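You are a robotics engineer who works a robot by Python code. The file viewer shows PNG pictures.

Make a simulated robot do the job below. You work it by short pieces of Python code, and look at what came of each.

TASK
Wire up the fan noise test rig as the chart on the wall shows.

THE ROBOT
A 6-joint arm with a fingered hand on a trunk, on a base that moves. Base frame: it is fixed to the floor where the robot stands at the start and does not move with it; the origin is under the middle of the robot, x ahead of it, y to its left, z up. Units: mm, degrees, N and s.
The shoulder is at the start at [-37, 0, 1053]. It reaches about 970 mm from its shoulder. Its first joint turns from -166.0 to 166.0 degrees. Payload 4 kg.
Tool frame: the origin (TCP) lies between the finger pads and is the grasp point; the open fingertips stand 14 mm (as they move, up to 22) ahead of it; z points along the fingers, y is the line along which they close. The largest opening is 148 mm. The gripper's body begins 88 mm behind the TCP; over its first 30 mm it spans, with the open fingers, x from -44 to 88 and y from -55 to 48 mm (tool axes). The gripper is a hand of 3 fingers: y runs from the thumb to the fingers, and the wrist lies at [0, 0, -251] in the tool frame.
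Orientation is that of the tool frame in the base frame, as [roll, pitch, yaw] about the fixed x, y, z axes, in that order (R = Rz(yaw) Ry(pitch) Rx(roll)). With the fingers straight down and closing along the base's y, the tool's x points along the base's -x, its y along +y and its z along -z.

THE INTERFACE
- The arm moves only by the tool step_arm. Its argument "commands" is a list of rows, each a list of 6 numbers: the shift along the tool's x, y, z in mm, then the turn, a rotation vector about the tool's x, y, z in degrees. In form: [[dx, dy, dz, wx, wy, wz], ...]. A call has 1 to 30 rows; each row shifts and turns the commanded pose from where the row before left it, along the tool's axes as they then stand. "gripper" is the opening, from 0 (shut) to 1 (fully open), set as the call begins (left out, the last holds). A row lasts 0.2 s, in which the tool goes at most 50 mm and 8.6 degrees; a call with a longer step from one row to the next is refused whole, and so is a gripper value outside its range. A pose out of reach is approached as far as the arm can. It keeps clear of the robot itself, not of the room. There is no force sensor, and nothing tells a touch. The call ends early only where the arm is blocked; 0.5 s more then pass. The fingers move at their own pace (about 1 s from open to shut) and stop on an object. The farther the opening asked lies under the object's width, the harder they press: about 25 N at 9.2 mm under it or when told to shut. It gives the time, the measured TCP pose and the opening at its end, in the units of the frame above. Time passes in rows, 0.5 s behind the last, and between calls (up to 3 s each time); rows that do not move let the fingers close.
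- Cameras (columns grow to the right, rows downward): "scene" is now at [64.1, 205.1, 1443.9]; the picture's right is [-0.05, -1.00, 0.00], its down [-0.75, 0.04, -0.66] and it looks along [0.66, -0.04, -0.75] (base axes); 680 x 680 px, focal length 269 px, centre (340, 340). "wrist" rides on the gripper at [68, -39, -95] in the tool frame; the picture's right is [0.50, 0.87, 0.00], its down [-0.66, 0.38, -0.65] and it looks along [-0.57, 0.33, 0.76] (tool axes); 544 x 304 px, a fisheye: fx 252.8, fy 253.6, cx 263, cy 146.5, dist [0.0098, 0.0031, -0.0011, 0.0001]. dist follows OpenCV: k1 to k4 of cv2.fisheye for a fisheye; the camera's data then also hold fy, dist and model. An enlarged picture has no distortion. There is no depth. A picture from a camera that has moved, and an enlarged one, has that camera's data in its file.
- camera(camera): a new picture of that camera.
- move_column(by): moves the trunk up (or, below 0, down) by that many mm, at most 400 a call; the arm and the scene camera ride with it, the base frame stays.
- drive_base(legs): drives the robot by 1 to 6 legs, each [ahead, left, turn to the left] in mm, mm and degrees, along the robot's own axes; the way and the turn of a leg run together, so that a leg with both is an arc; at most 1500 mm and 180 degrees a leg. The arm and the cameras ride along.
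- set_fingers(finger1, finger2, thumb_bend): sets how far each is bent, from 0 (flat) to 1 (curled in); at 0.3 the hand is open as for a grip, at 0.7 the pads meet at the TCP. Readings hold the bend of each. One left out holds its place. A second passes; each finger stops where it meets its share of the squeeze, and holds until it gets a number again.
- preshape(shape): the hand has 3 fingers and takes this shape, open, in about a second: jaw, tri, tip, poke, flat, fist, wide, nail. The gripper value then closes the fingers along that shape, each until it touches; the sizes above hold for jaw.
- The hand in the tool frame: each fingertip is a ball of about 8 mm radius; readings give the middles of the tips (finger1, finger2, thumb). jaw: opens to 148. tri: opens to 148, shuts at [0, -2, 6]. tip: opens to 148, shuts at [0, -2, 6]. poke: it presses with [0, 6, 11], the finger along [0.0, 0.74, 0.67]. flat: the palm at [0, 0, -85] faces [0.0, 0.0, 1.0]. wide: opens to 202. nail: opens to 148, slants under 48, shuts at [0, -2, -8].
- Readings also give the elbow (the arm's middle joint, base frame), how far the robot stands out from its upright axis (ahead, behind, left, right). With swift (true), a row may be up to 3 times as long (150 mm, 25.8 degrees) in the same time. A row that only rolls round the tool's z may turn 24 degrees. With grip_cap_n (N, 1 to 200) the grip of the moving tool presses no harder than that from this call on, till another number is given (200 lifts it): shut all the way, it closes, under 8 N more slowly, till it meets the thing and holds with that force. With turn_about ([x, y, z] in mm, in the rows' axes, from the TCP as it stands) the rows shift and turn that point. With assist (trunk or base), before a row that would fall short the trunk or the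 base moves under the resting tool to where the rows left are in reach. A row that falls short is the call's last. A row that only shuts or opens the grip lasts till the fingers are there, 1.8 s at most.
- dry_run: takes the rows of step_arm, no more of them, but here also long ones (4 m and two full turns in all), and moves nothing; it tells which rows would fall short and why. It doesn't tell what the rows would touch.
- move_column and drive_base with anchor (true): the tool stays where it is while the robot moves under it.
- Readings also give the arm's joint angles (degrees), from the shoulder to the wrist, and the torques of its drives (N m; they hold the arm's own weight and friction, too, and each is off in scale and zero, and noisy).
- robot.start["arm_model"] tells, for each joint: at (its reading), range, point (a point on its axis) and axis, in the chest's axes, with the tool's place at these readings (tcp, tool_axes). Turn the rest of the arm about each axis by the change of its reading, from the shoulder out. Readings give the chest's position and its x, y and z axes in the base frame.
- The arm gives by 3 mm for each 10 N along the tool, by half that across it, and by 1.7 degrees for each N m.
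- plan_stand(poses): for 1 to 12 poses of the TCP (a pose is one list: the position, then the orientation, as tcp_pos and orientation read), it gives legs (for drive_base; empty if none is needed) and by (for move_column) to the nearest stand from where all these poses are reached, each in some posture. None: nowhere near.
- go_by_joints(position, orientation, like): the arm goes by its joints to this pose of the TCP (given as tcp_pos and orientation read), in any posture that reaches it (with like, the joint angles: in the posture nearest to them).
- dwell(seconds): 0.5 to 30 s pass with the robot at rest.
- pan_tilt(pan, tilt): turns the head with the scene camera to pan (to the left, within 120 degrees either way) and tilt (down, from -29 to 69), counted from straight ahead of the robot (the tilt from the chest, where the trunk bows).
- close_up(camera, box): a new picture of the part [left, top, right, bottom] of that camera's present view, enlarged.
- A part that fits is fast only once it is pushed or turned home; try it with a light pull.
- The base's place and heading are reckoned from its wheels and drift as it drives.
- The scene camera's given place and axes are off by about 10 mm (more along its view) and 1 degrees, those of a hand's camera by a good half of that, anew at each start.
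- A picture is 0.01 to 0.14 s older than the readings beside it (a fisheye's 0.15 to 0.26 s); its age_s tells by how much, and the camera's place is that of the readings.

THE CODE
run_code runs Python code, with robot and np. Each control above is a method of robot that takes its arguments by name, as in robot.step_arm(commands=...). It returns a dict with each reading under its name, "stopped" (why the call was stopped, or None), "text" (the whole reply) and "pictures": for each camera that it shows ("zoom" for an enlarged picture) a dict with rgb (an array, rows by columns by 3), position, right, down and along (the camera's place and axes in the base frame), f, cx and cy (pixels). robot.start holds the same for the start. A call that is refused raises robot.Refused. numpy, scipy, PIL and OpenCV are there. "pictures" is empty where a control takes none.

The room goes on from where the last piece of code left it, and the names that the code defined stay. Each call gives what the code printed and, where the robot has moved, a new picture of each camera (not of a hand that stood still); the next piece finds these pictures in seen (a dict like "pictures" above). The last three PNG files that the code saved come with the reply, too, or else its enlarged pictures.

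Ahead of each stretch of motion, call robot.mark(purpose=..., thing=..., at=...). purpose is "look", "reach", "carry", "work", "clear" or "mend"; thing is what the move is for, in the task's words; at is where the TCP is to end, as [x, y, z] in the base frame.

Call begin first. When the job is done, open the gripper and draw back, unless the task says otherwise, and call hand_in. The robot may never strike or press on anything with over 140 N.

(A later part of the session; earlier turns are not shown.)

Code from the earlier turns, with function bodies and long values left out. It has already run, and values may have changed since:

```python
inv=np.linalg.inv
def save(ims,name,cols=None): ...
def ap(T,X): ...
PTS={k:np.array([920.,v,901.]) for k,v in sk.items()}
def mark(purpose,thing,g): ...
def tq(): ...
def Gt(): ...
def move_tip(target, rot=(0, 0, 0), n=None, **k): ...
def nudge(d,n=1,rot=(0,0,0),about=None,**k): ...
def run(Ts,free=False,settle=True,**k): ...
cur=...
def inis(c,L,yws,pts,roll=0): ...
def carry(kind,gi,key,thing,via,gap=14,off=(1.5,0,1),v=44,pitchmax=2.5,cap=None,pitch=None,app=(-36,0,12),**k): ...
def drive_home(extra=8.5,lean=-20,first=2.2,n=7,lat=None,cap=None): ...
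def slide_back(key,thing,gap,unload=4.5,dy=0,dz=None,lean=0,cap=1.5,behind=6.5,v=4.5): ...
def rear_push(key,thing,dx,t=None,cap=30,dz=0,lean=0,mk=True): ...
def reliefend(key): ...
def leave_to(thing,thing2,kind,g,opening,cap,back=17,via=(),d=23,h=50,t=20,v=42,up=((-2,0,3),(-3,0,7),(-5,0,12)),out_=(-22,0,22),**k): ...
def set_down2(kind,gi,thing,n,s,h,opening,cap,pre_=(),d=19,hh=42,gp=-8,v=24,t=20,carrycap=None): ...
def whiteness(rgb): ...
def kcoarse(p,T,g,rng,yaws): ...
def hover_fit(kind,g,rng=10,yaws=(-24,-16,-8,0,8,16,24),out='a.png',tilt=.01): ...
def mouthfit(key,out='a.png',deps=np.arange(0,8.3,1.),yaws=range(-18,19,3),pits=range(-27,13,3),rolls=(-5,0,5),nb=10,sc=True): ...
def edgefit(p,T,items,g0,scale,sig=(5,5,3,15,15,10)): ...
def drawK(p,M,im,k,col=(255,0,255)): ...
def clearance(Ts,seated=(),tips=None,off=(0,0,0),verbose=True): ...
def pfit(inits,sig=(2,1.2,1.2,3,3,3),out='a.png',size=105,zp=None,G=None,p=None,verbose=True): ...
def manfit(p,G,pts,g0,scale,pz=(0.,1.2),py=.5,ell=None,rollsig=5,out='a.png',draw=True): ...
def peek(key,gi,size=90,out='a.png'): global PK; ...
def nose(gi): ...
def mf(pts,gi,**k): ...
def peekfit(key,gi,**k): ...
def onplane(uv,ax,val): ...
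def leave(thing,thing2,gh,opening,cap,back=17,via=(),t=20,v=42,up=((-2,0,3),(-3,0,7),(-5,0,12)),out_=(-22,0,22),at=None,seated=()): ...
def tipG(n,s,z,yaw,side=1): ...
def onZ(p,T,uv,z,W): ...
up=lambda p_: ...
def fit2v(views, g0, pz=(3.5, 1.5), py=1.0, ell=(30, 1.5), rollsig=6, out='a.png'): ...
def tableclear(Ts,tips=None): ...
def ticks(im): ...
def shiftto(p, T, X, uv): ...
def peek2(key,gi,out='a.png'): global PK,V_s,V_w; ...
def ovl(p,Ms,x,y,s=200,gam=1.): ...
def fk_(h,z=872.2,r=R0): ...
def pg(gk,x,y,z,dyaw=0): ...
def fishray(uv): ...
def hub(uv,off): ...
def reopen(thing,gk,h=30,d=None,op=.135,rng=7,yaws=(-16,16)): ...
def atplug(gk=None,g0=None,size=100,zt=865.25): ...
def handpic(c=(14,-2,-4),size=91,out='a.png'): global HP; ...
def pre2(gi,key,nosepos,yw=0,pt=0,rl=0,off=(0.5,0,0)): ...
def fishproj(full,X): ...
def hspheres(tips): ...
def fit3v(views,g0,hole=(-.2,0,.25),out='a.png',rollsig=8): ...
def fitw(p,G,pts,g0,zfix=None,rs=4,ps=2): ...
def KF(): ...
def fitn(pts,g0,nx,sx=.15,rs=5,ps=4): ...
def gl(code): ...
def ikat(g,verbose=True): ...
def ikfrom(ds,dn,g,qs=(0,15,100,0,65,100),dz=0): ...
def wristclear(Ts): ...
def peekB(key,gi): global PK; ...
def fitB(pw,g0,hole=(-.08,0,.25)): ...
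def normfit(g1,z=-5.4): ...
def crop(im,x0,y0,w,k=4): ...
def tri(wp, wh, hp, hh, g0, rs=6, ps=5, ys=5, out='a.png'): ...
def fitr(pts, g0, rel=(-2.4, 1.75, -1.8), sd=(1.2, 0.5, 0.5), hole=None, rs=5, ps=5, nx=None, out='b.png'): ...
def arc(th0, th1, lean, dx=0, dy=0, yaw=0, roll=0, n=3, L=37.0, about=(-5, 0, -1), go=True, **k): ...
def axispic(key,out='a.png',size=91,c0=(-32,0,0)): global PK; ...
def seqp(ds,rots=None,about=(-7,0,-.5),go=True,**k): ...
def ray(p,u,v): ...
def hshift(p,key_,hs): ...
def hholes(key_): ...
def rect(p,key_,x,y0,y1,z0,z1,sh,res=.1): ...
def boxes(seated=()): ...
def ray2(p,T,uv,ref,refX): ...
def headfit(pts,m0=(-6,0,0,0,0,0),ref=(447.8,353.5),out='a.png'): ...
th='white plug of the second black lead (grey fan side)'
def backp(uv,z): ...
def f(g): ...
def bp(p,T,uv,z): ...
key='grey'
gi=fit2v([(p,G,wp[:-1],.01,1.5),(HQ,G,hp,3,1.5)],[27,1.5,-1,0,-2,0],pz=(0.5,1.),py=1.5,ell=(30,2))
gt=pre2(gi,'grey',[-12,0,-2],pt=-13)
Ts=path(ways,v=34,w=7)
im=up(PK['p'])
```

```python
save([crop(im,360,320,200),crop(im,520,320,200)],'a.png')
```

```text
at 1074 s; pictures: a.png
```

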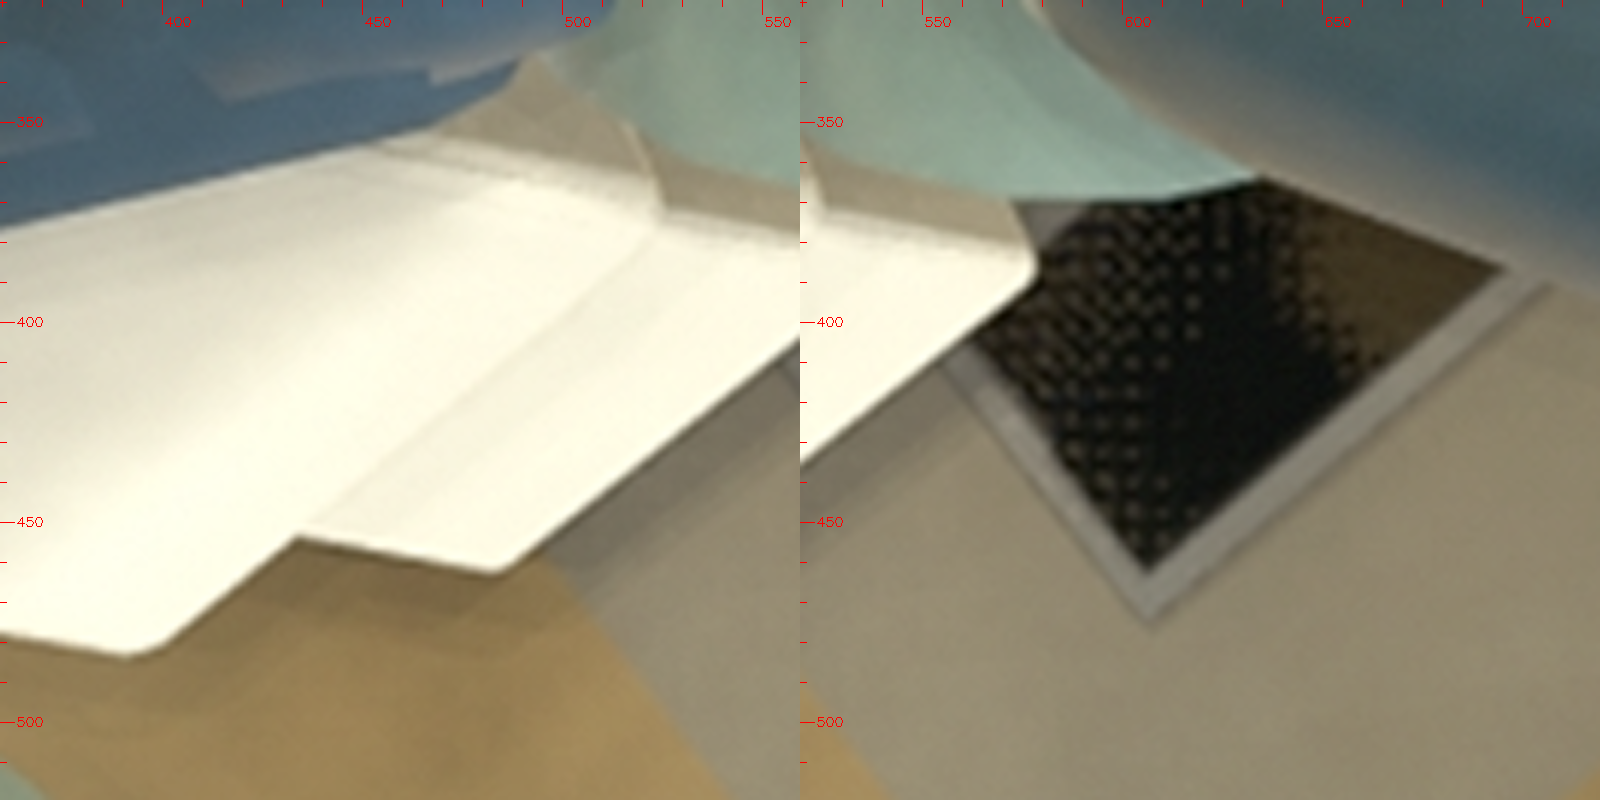

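```python
wp=[('PR',(484.5,462.7)),('PL',(580,387.5)),('FR',(396.5,484)),('FL',(526.5,373)),('right',(203,451)),('pright',(434,453.5)),('front',(434,453.5)),('pleft',(528,377))]
print(ap(inv(Gt()),np.array(cur['fingertips'])).round(1))
print(onplane((606,462.5),0,0).round(2),onplane((696,387),0,0).round(2),onplane((562,406),0,0).round(2),onplane((582,378),0,0).round(2))
for rel in[(-1.6,1.2,-1.3),(-1.6,0.2,-2.3)]:
    g1=fitr(wp,gi,rel=rel)
g1=fitr(wp,gi,rel=(-1.6,1.2,-1.3),sd=(5,5,5))
```

```text
[[-4.9  7.2  0.3]
 [-3.  -8.3 -0.5]
 [10.2 -0.2 36.4]]
[ 0.   -5.69  3.01] [0.   3.78 3.11] [ 0.   -5.65 -2.51] [ 0.   -2.87 -3.1 ]
[26.5  0.5 -0.5  0.2 -3.5  3.8] sd [0.5 0.3 0.3 0.5 0.5 0.5] res [ 0.1  0.7  0.8  0.3 -0.9 -1.5  3.5 -1.3 -1.3 -1.9  2.6 -0.2  0.9 -0.6 -0.7 -1.6 -2. ] relief [-2.5  0.4 -2.3]
nose [-14.65  -1.19  -1.02] ypr [  1.5 -15.4   4.2] G [-48.5  -2.5  -8.1] tips [[-53.5, 4.6, -8.8], [-51.1, -10.9, -9.3]]
[27.3 -0.  -1.   0.5 -3.7  3.6] sd [0.6 0.3 0.3 0.5 0.5 0.5] res [ 0.5  0.7  0.3  0.3 -0.4 -1.7  2.8 -1.3 -1.1 -1.8  2.5 -0.4  0.9 -0.6 -0.  -0.9 -1.2] relief [-1.6 -0.3 -2.9]
nose [-13.73  -1.63  -1.28] ypr [  1.8 -15.7   4. ] G [-48.5  -2.5  -8.1] tips [[-53.5, 4.6, -8.8], [-51.1, -10.9, -9.3]]
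[29.1 -1.1 -2.   0.8 -3.9  3.2] sd [0.9 0.6 0.5 0.5 0.5 0.5] res [ 1.   0.5 -0.7  0.4  0.8 -1.9  1.7 -1.2 -0.7 -1.5  2.1 -1.   0.8 -0.6  0.4 -0.5 -0.5] relief [ 0.2 -1.5 -4. ]
nose [-11.75  -2.61  -1.84] ypr [  2.2 -15.9   3.5] G [-48.5  -2.5  -8.1] tips [[-53.5, 4.6, -8.8], [-51.1, -10.9, -9.3]]
at 1074 s; pictures: b.png
```

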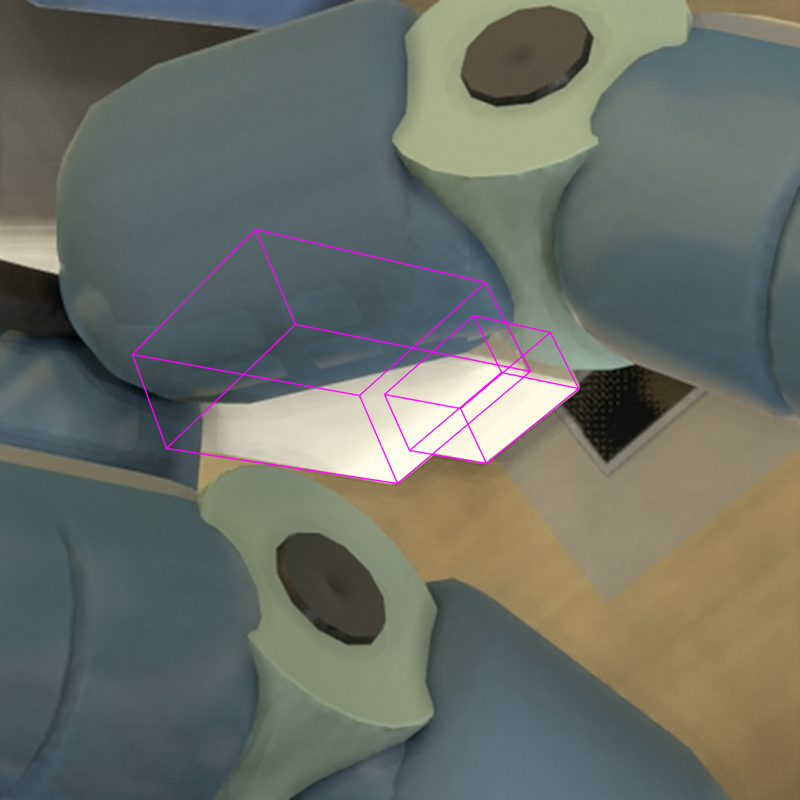

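```python
gi=fitr(wp,gi,rel=(-1.6,0.6,-1.9),out=None)
mark('work',th,np.r_[PTS[key]+[-28,0,0],0,-22,0])
move_tip([-3,0,0],(-3.6,0.5,-1.5),n=2,grip_cap_n=24);tq()
peek2(key,gi);im=up(PK['p']);save([crop(im,360,320,200),crop(im,460,320,200)],'a.png')
```

```text
[27.   0.2 -0.8  0.4 -3.6  3.7] sd [0.5 0.3 0.3 0.5 0.5 0.5] res [ 0.3  0.7  0.5  0.3 -0.6 -1.6  3.1 -1.3 -1.1 -1.8  2.5 -0.3  0.9 -0.6 -0.3 -1.2 -1.5] relief [-2.  -0.  -2.7]
nose [-14.1   -1.46  -1.17] ypr [  1.7 -15.6   4.1] G [-48.5  -2.5  -8.1] tips [[-53.5, 4.6, -8.8], [-51.1, -10.9, -9.3]]
move [11.02  1.93  1.53]
t 1074.7 G [918.  -60.5 988.4   0.9 -11.8  -3.1] read-cmd [-1.2 -1.8 -1.  -0.5 -0.1 -0. ] q [-19  21  78 -23  42  30] tips [[7.2, 1.5, -12.0], [-8.3, 3.0, -10.6], [-0.2, 28.0, -40.7]] [0.75, 0.75, 1.0]
tq [ -1.11 -19.44  -7.89  -0.27  -0.46   0.09]
nose [-2.42 -0.43  1.5 ] ypr [  1.2 -15.6   0.7] G [-36.8  -1.   -5.5] tips [[-41.7, 6.1, -6.5], [-39.7, -9.4, -6.1]]
at 1075 s; pictures: scene, wrist, b.png, a.png
```

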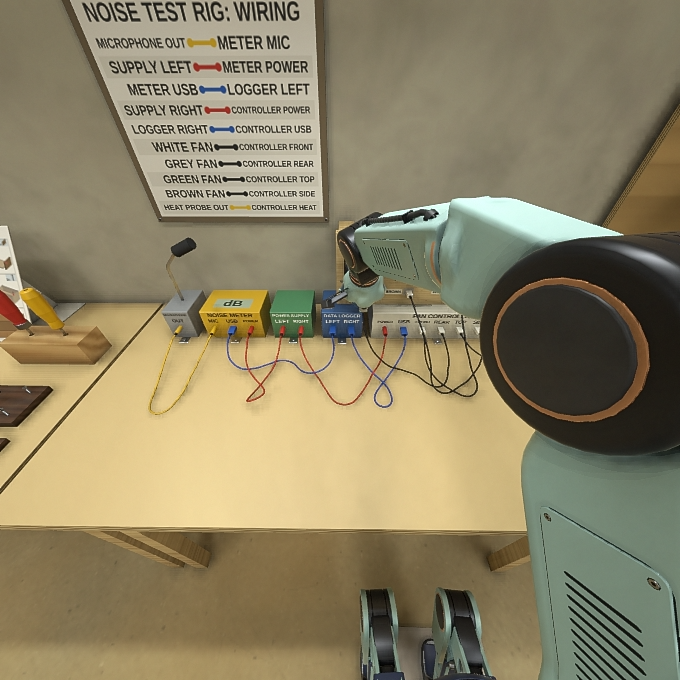

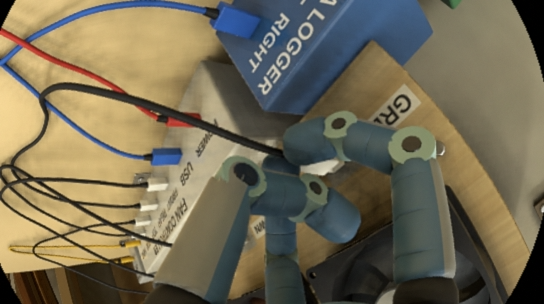

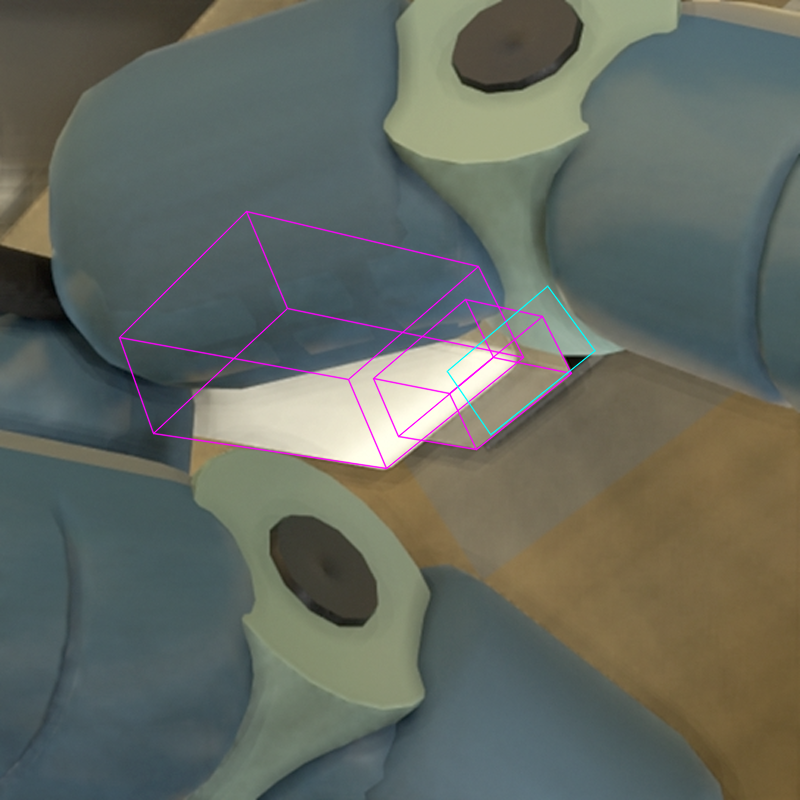

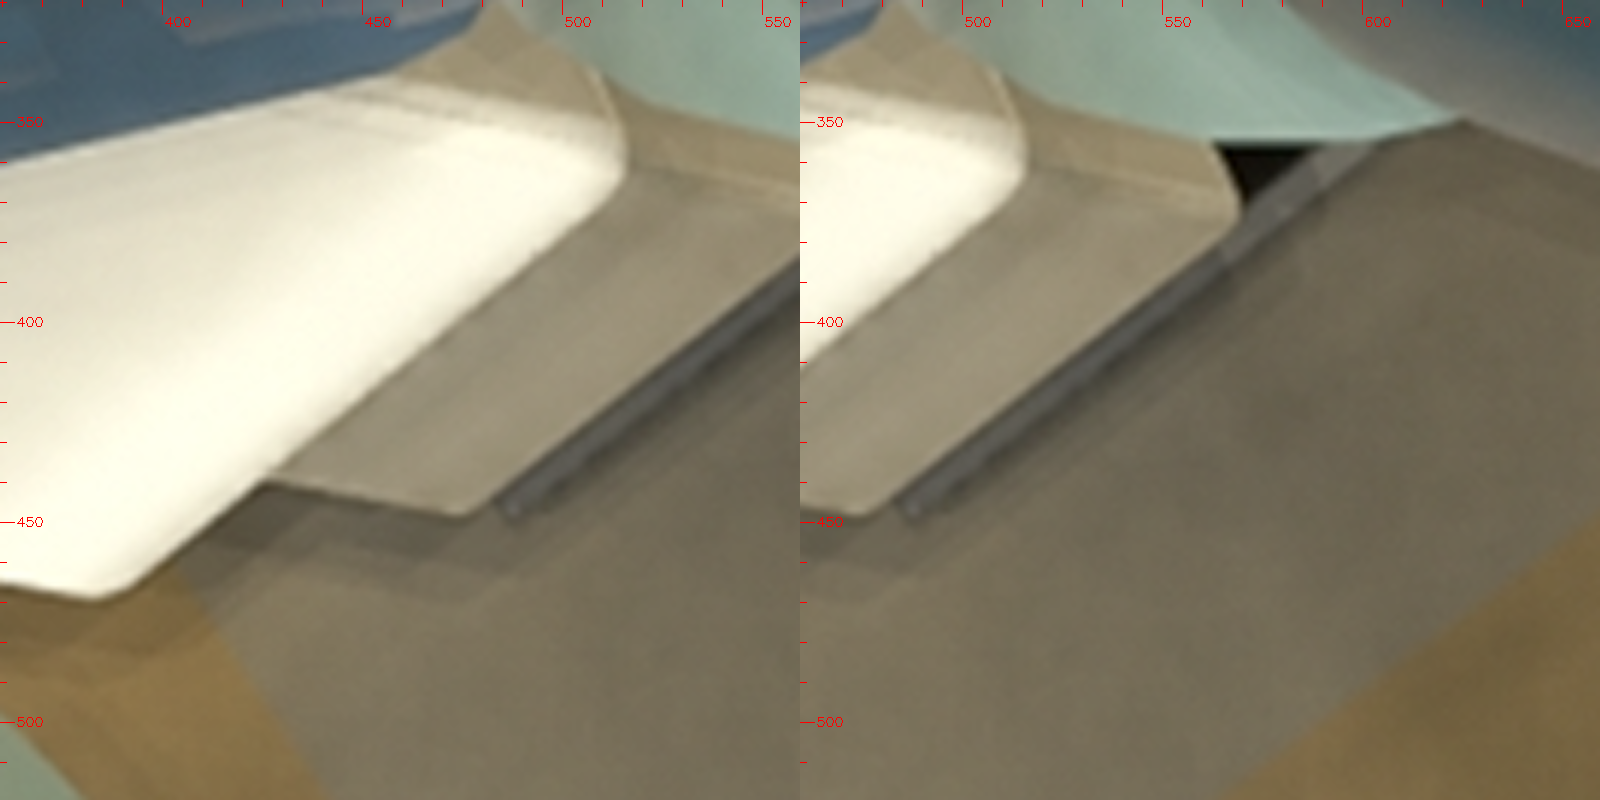

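```python
print(onplane((475,449),0,0).round(2),onplane((571,374),0,0).round(2),onplane((590,356),0,0).round(2),onplane((488,450),0,0).round(2))
nudge([1.9,0.7,-1.7],1);tq()
peek2(key,gi);im=up(PK['p']);save([crop(im,360,320,200),crop(im,460,320,200)],'a.png')
```

```text
[ 0.   -7.12  3.04] [0.   2.8  3.17] [0.   4.82 3.01] [ 0.   -6.26  3.71]
t 1075.6 G [919.9 -59.8 986.7   0.9 -11.8  -3.1] read-cmd [-1.9 -0.1 -0.6 -0.3  0.2  0.2] q [-19  22  77 -23  42  29] tips [[7.2, 1.5, -12.0], [-8.3, 3.0, -10.6], [-0.2, 28.0, -40.7]] [0.75, 0.75, 1.0]
tq [ -1.22 -19.51  -7.64  -0.27  -0.5    0.1 ]
nose [-0.32  1.05 -0.67] ypr [  1.2 -15.1   0.4] G [-34.7   0.5  -7.3] tips [[-39.6, 7.6, -8.4], [-37.6, -7.9, -8.0]]
at 1076 s; pictures: scene, wrist, b.png, a.png
```

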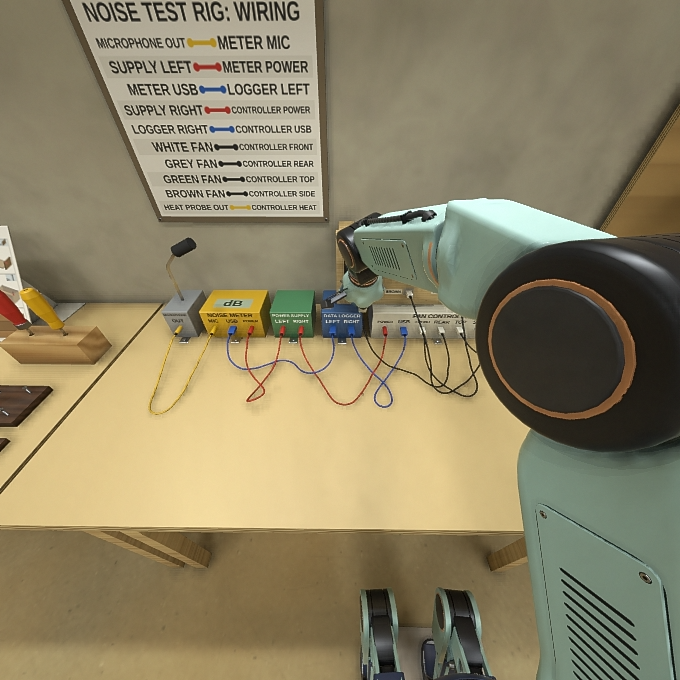

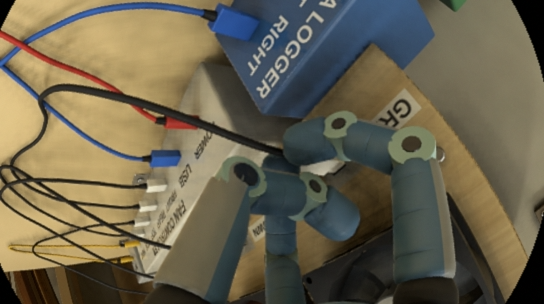

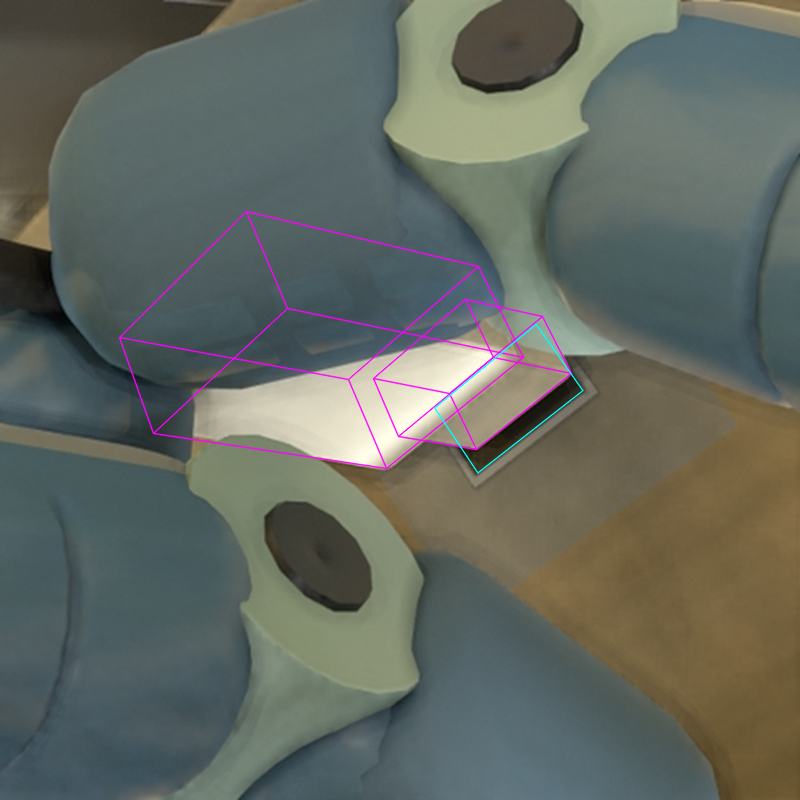

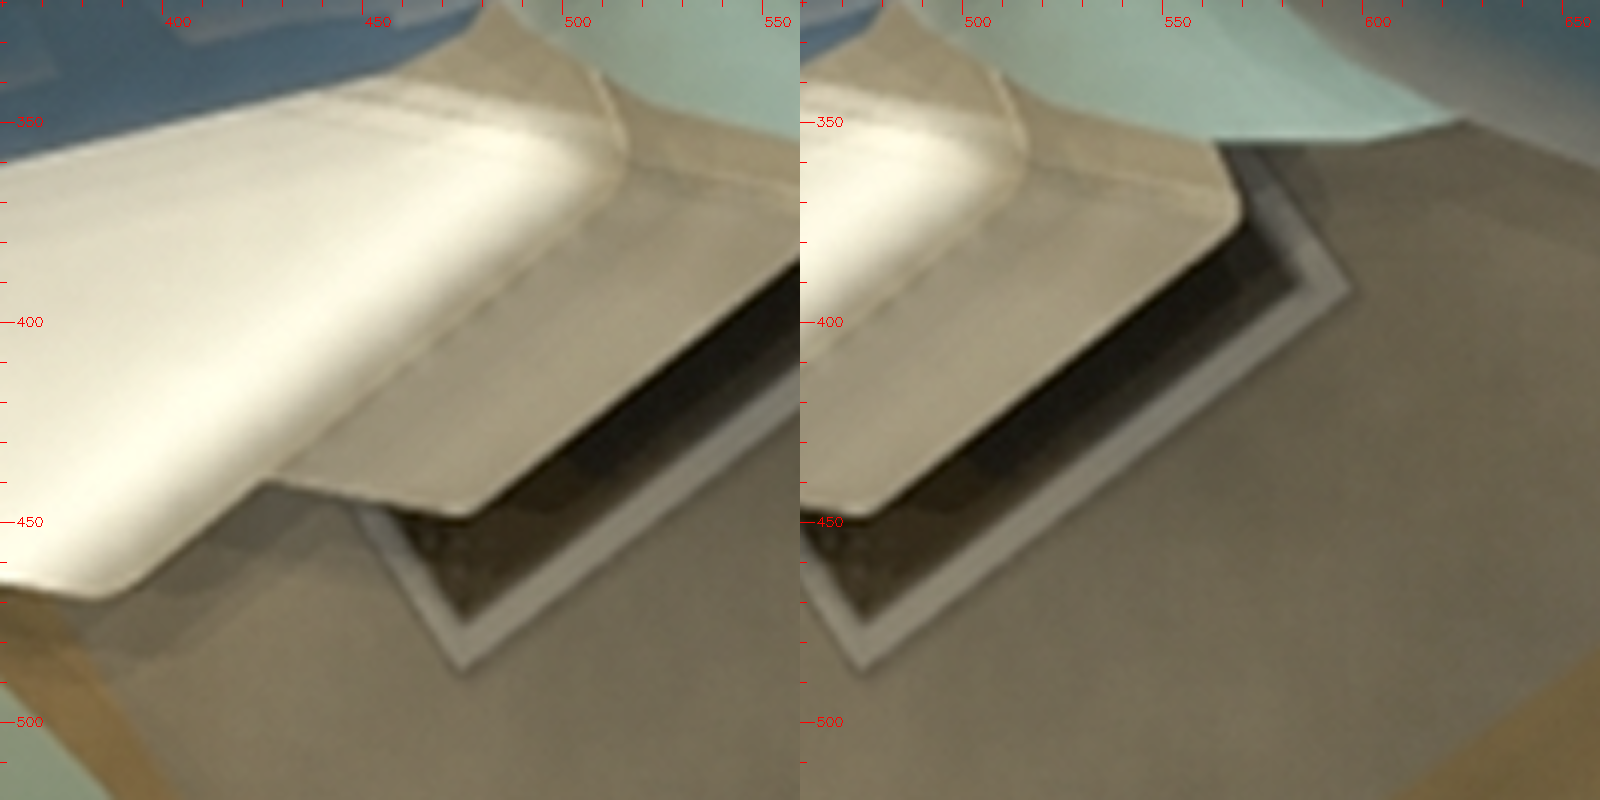

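```python
print(onplane((475,449),0,0).round(2),onplane((571,374),0,0).round(2),onplane((475.5,475),0,0).round(2),onplane((585,391),0,0).round(2))
nudge([0.8,-1.0,0.7],1);tq()
peek2(key,gi);im=up(PK['p']);save([crop(im,360,320,200),crop(im,460,320,200)],'a.png')
```

```text
[ 0.   -4.43  1.44] [0.   5.34 1.5 ] [ 0.   -5.6   2.96] [0.   5.47 3.06]
t 1076.1 G [920.7 -60.8 987.4   0.9 -11.8  -3.1] read-cmd [-1.5 -0.1 -1.6 -0.3  0.2  0.2] q [-18  22  77 -22  42  29] tips [[7.2, 1.5, -12.0], [-8.3, 3.0, -10.6], [-0.1, 26.2, -40.3]] [0.75, 0.75, 1.0]
tq [ -1.15 -19.69  -7.84  -0.21  -0.49   0.09]
nose [-0.06  1.11 -0.52] ypr [  1.2 -15.2   0.4] G [-34.5   0.6  -7.2] tips [[-39.4, 7.7, -8.3], [-37.4, -7.8, -7.8]]
at 1076 s; pictures: scene, wrist, b.png, a.png
```

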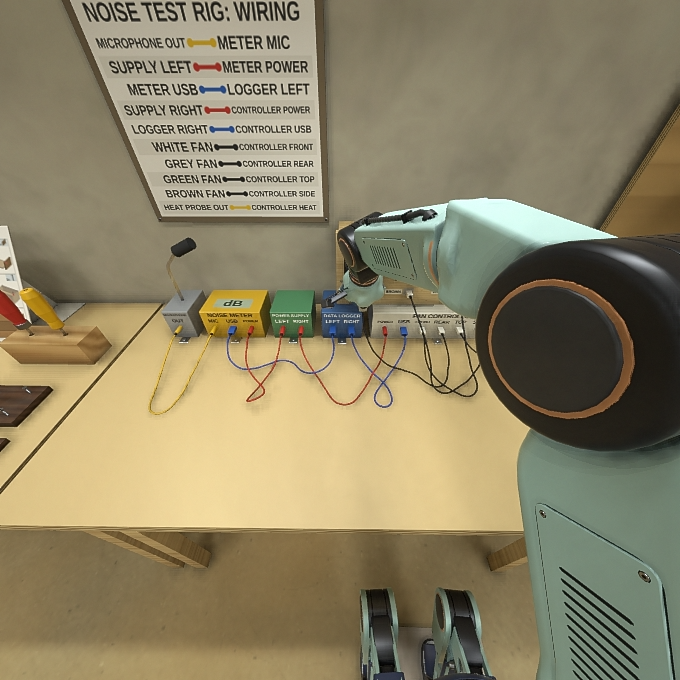

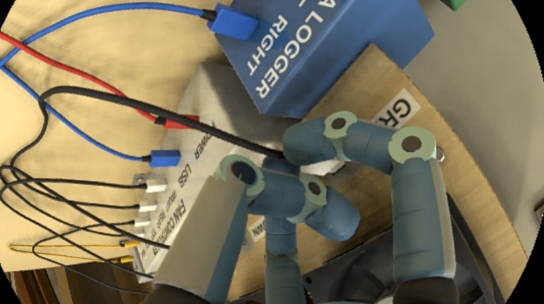

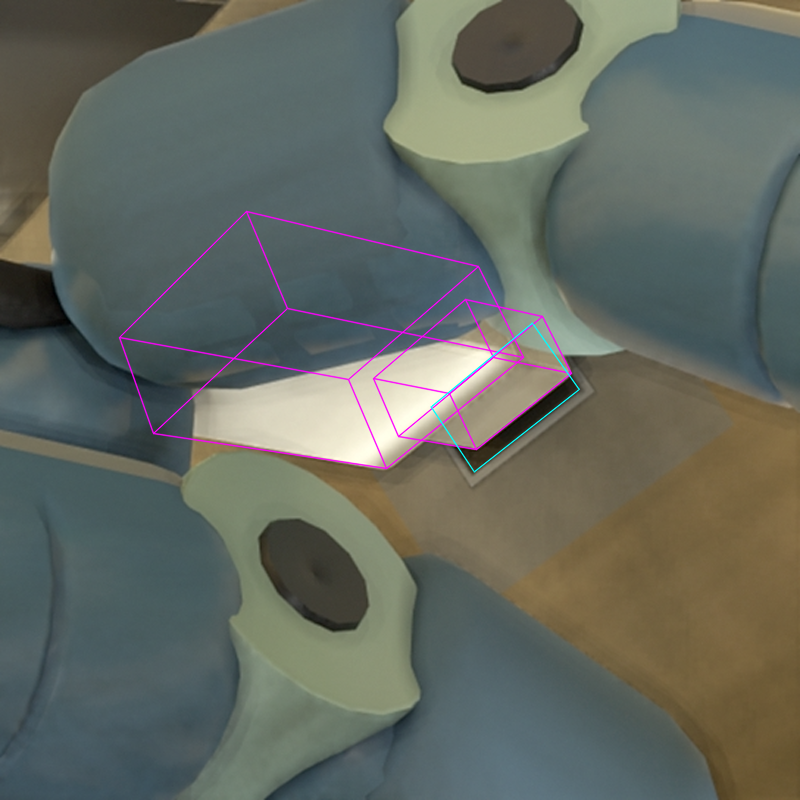

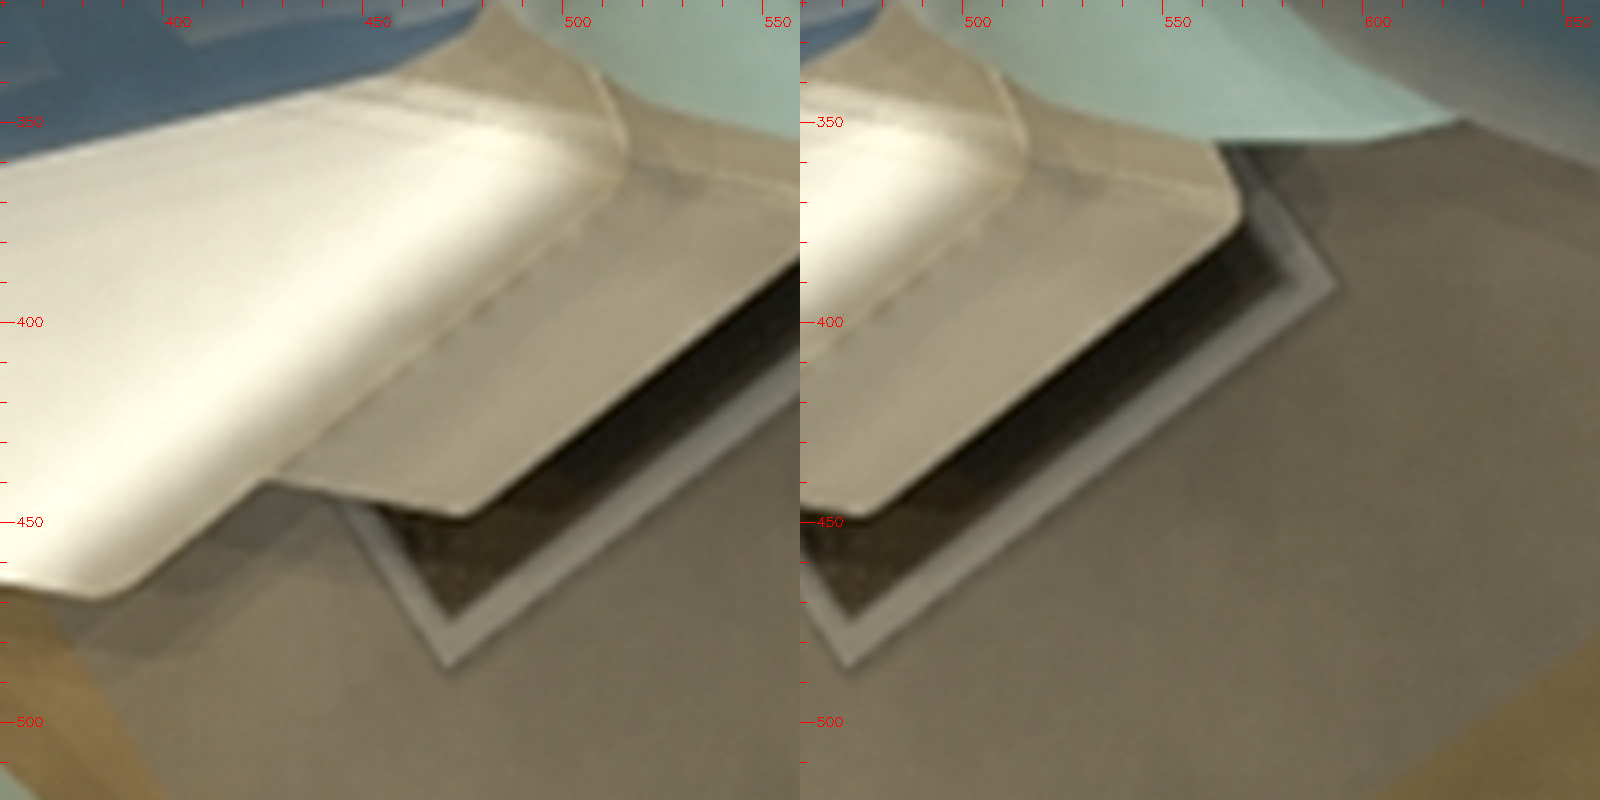

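```python
nudge([0.6,-1.0,0.6],1);tq()
peek2(key,gi);im=up(PK['p']);save([crop(im,360,320,200),crop(im,460,320,200)],'a.png')
```

```text
t 1076.6 G [921.3 -61.8 988.    0.9 -11.8  -3.1] read-cmd [-1.2 -1.5 -2.9 -0.3  0.2  0.2] q [-18  22  77 -22  42  29] tips [[7.2, 1.5, -12.0], [-8.3, 3.0, -10.6], [0.2, 28.1, -41.2]] [0.75, 0.75, 1.0]
tq [ -0.98 -20.51  -8.09  -0.27  -0.63   0.1 ]
nose [1.08 0.1  0.05] ypr [  1.2 -15.1   0.4] G [-33.4  -0.5  -6.6] tips [[-38.2, 6.7, -7.7], [-36.2, -8.8, -7.2]]
at 1077 s; pictures: scene, wrist, b.png, a.png
```

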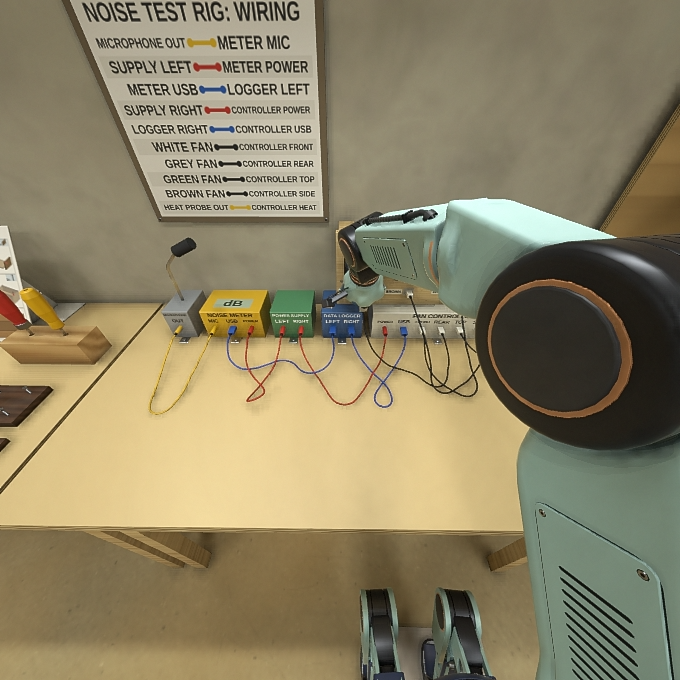

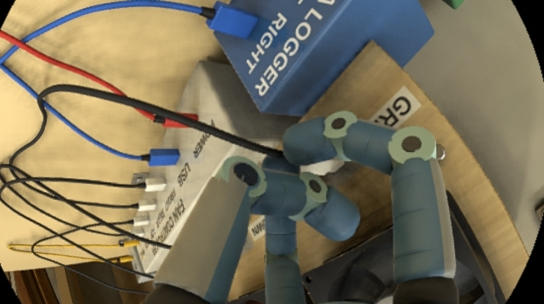

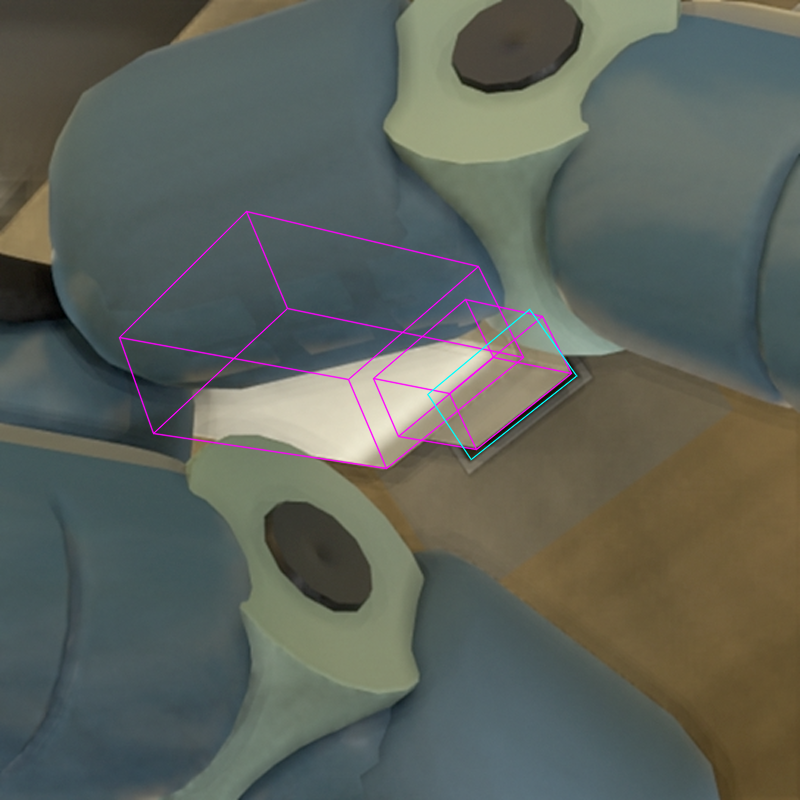

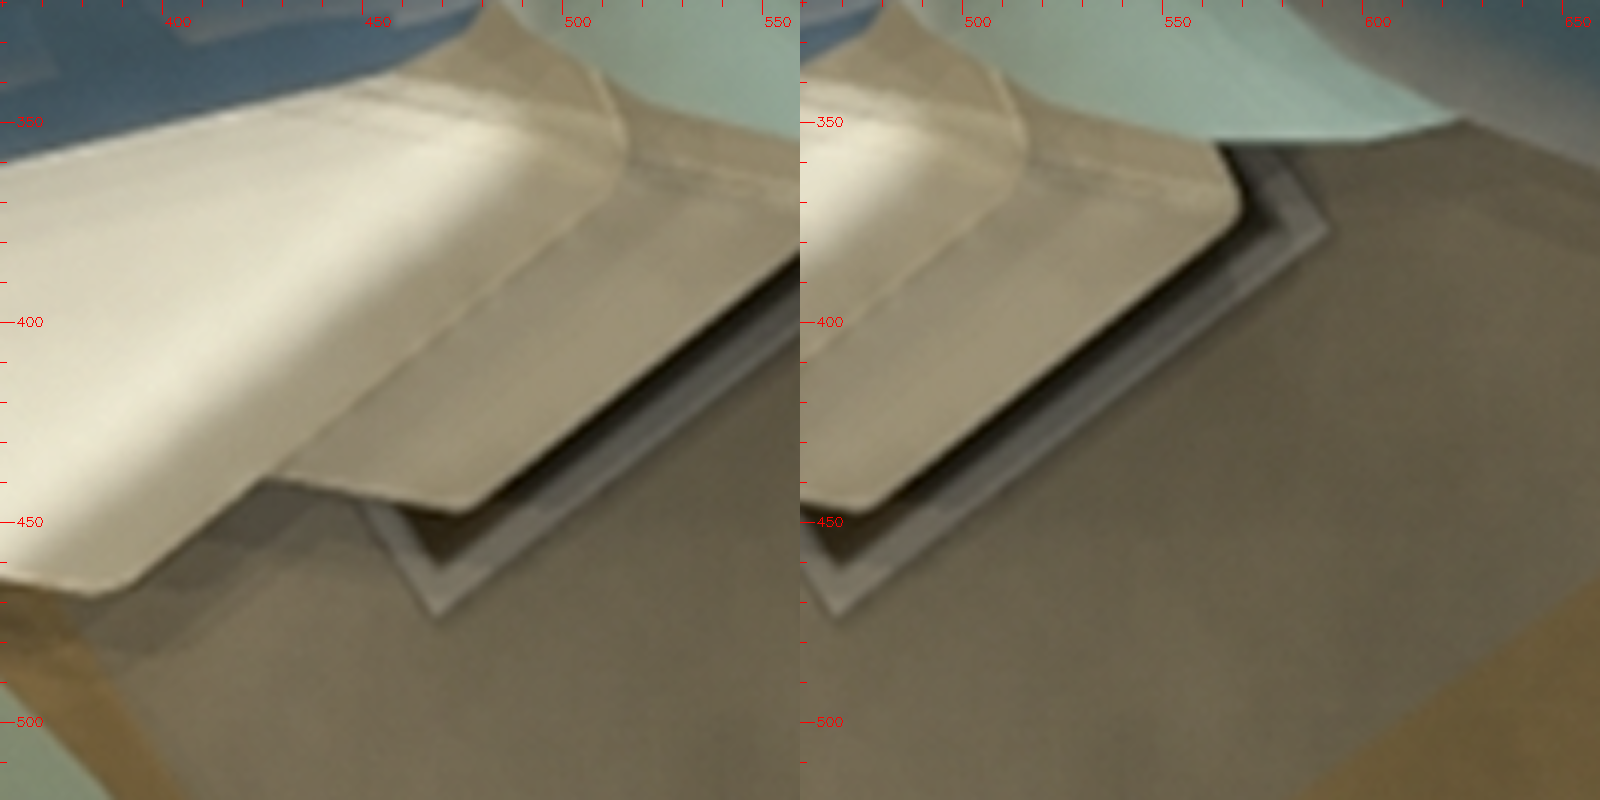

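```python
nudge([1.9,0.2,0.1],1);tq()
peek2(key,gi);im=up(PK['p']);save([crop(im,360,320,200),crop(im,460,320,200)],'a.png')
```

```text
t 1077.3 G [923.2 -61.6 988.1   0.9 -11.8  -3.1] read-cmd [-1.3 -1.5 -1.5 -0.3  0.2  0.1] q [-18  22  76 -22  43  28] tips [[7.2, 1.5, -12.0], [-8.3, 3.0, -10.6], [-0.2, 27.7, -39.8]] [0.75, 0.75, 1.0]
tq [ -0.81 -20.74  -8.61  -0.39  -1.     0.11]
nose [ 3.03 -0.62 -0.04] ypr [  1.2 -15.2   0.4] G [-31.4  -1.2  -6.8] tips [[-36.3, 6.0, -7.8], [-34.3, -9.5, -7.4]]
at 1077 s; pictures: scene, wrist, b.png, a.png
```

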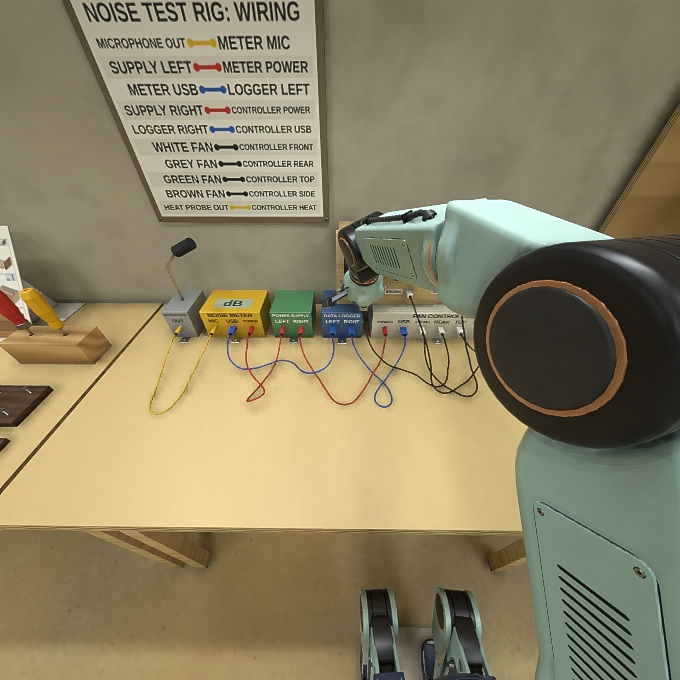

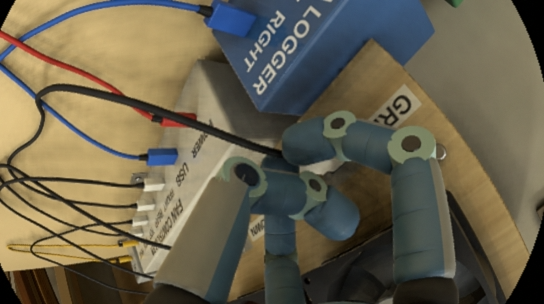

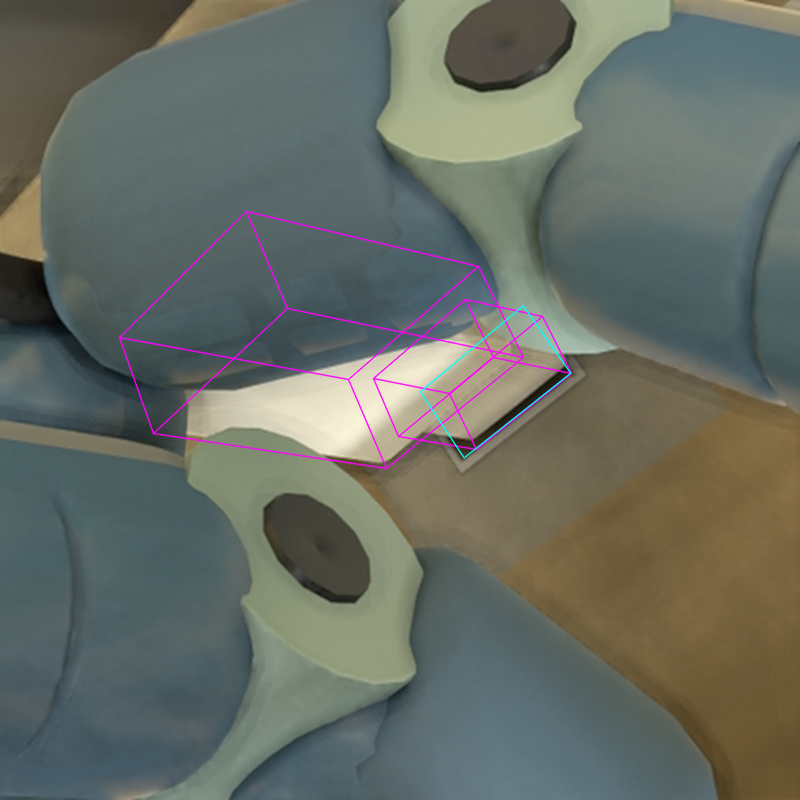

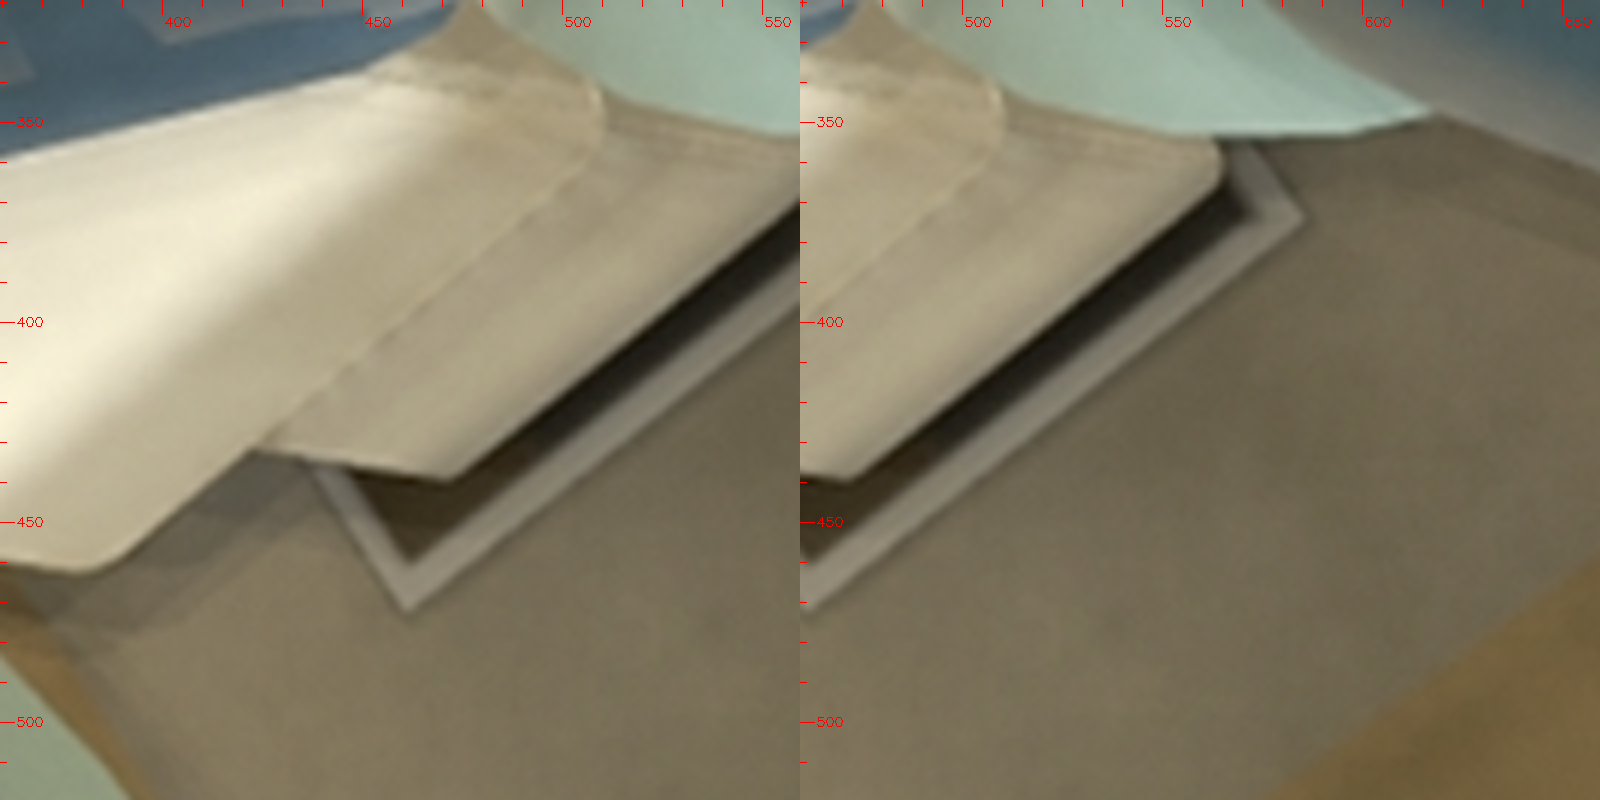

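```python
print('PR',onplane((472.5,440),0,0).round(2),'PL',onplane((567,362.5),0,0).round(2),'hole',onplane((461.5,460.5),0,0).round(2),onplane((573,373.5),0,0).round(2))
wp=[('PR',(472.5,440)),('PL',(567,362.5)),('FR',(384,464)),('FL',(513,353)),('right',(330,455)),('pright',(423,432)),('front',(423,432))]
for rel in[(-2.5,0.6,-1.9),(-3.5,1.6,-1)]:g1=fitr(wp,gi,rel=rel)
save([crop(im,400,300,200),crop(im,170,330,200)],'a.png')
```

```text
PR [ 0.   -3.96  2.31] PL [0.   5.59 2.2 ] hole [ 0.   -5.64  2.98] [0.   5.48 3.05]
[25.9  0.7 -0.8  2.1 -1.9  4.2] sd [0.6 0.3 0.3 0.5 0.5 0.5] res [ 0.6 -0.5  0.2  0.8 -0.1 -1.7  2.2 -0.9 -1.3 -1.8  2.3  0.1  0.3 -0.4 -1.9  0.2] relief [-3.  -0.4 -1.8]
nose [ 2.07  0.1  -0.53] ypr [  2.8 -13.4   0.6] G [-31.4  -1.2  -6.8] tips [[-36.3, 6.0, -7.8], [-34.3, -9.5, -7.4]]
[24.9  1.3 -0.3  2.  -1.8  4.4] sd [0.6 0.3 0.3 0.5 0.5 0.5] res [ 0.3 -0.6  0.7  0.6 -0.8 -1.6  2.8 -1.1 -1.7 -1.8  2.5  0.1  0.4 -0.5 -2.5 -0.3] relief [-4.1  0.3 -1.2]
nose [ 0.94  0.72 -0.24] ypr [  2.7 -13.2   0.8] G [-31.4  -1.2  -6.8] tips [[-36.3, 6.0, -7.8], [-34.3, -9.5, -7.4]]
at 1077 s; pictures: b.png, a.png
```

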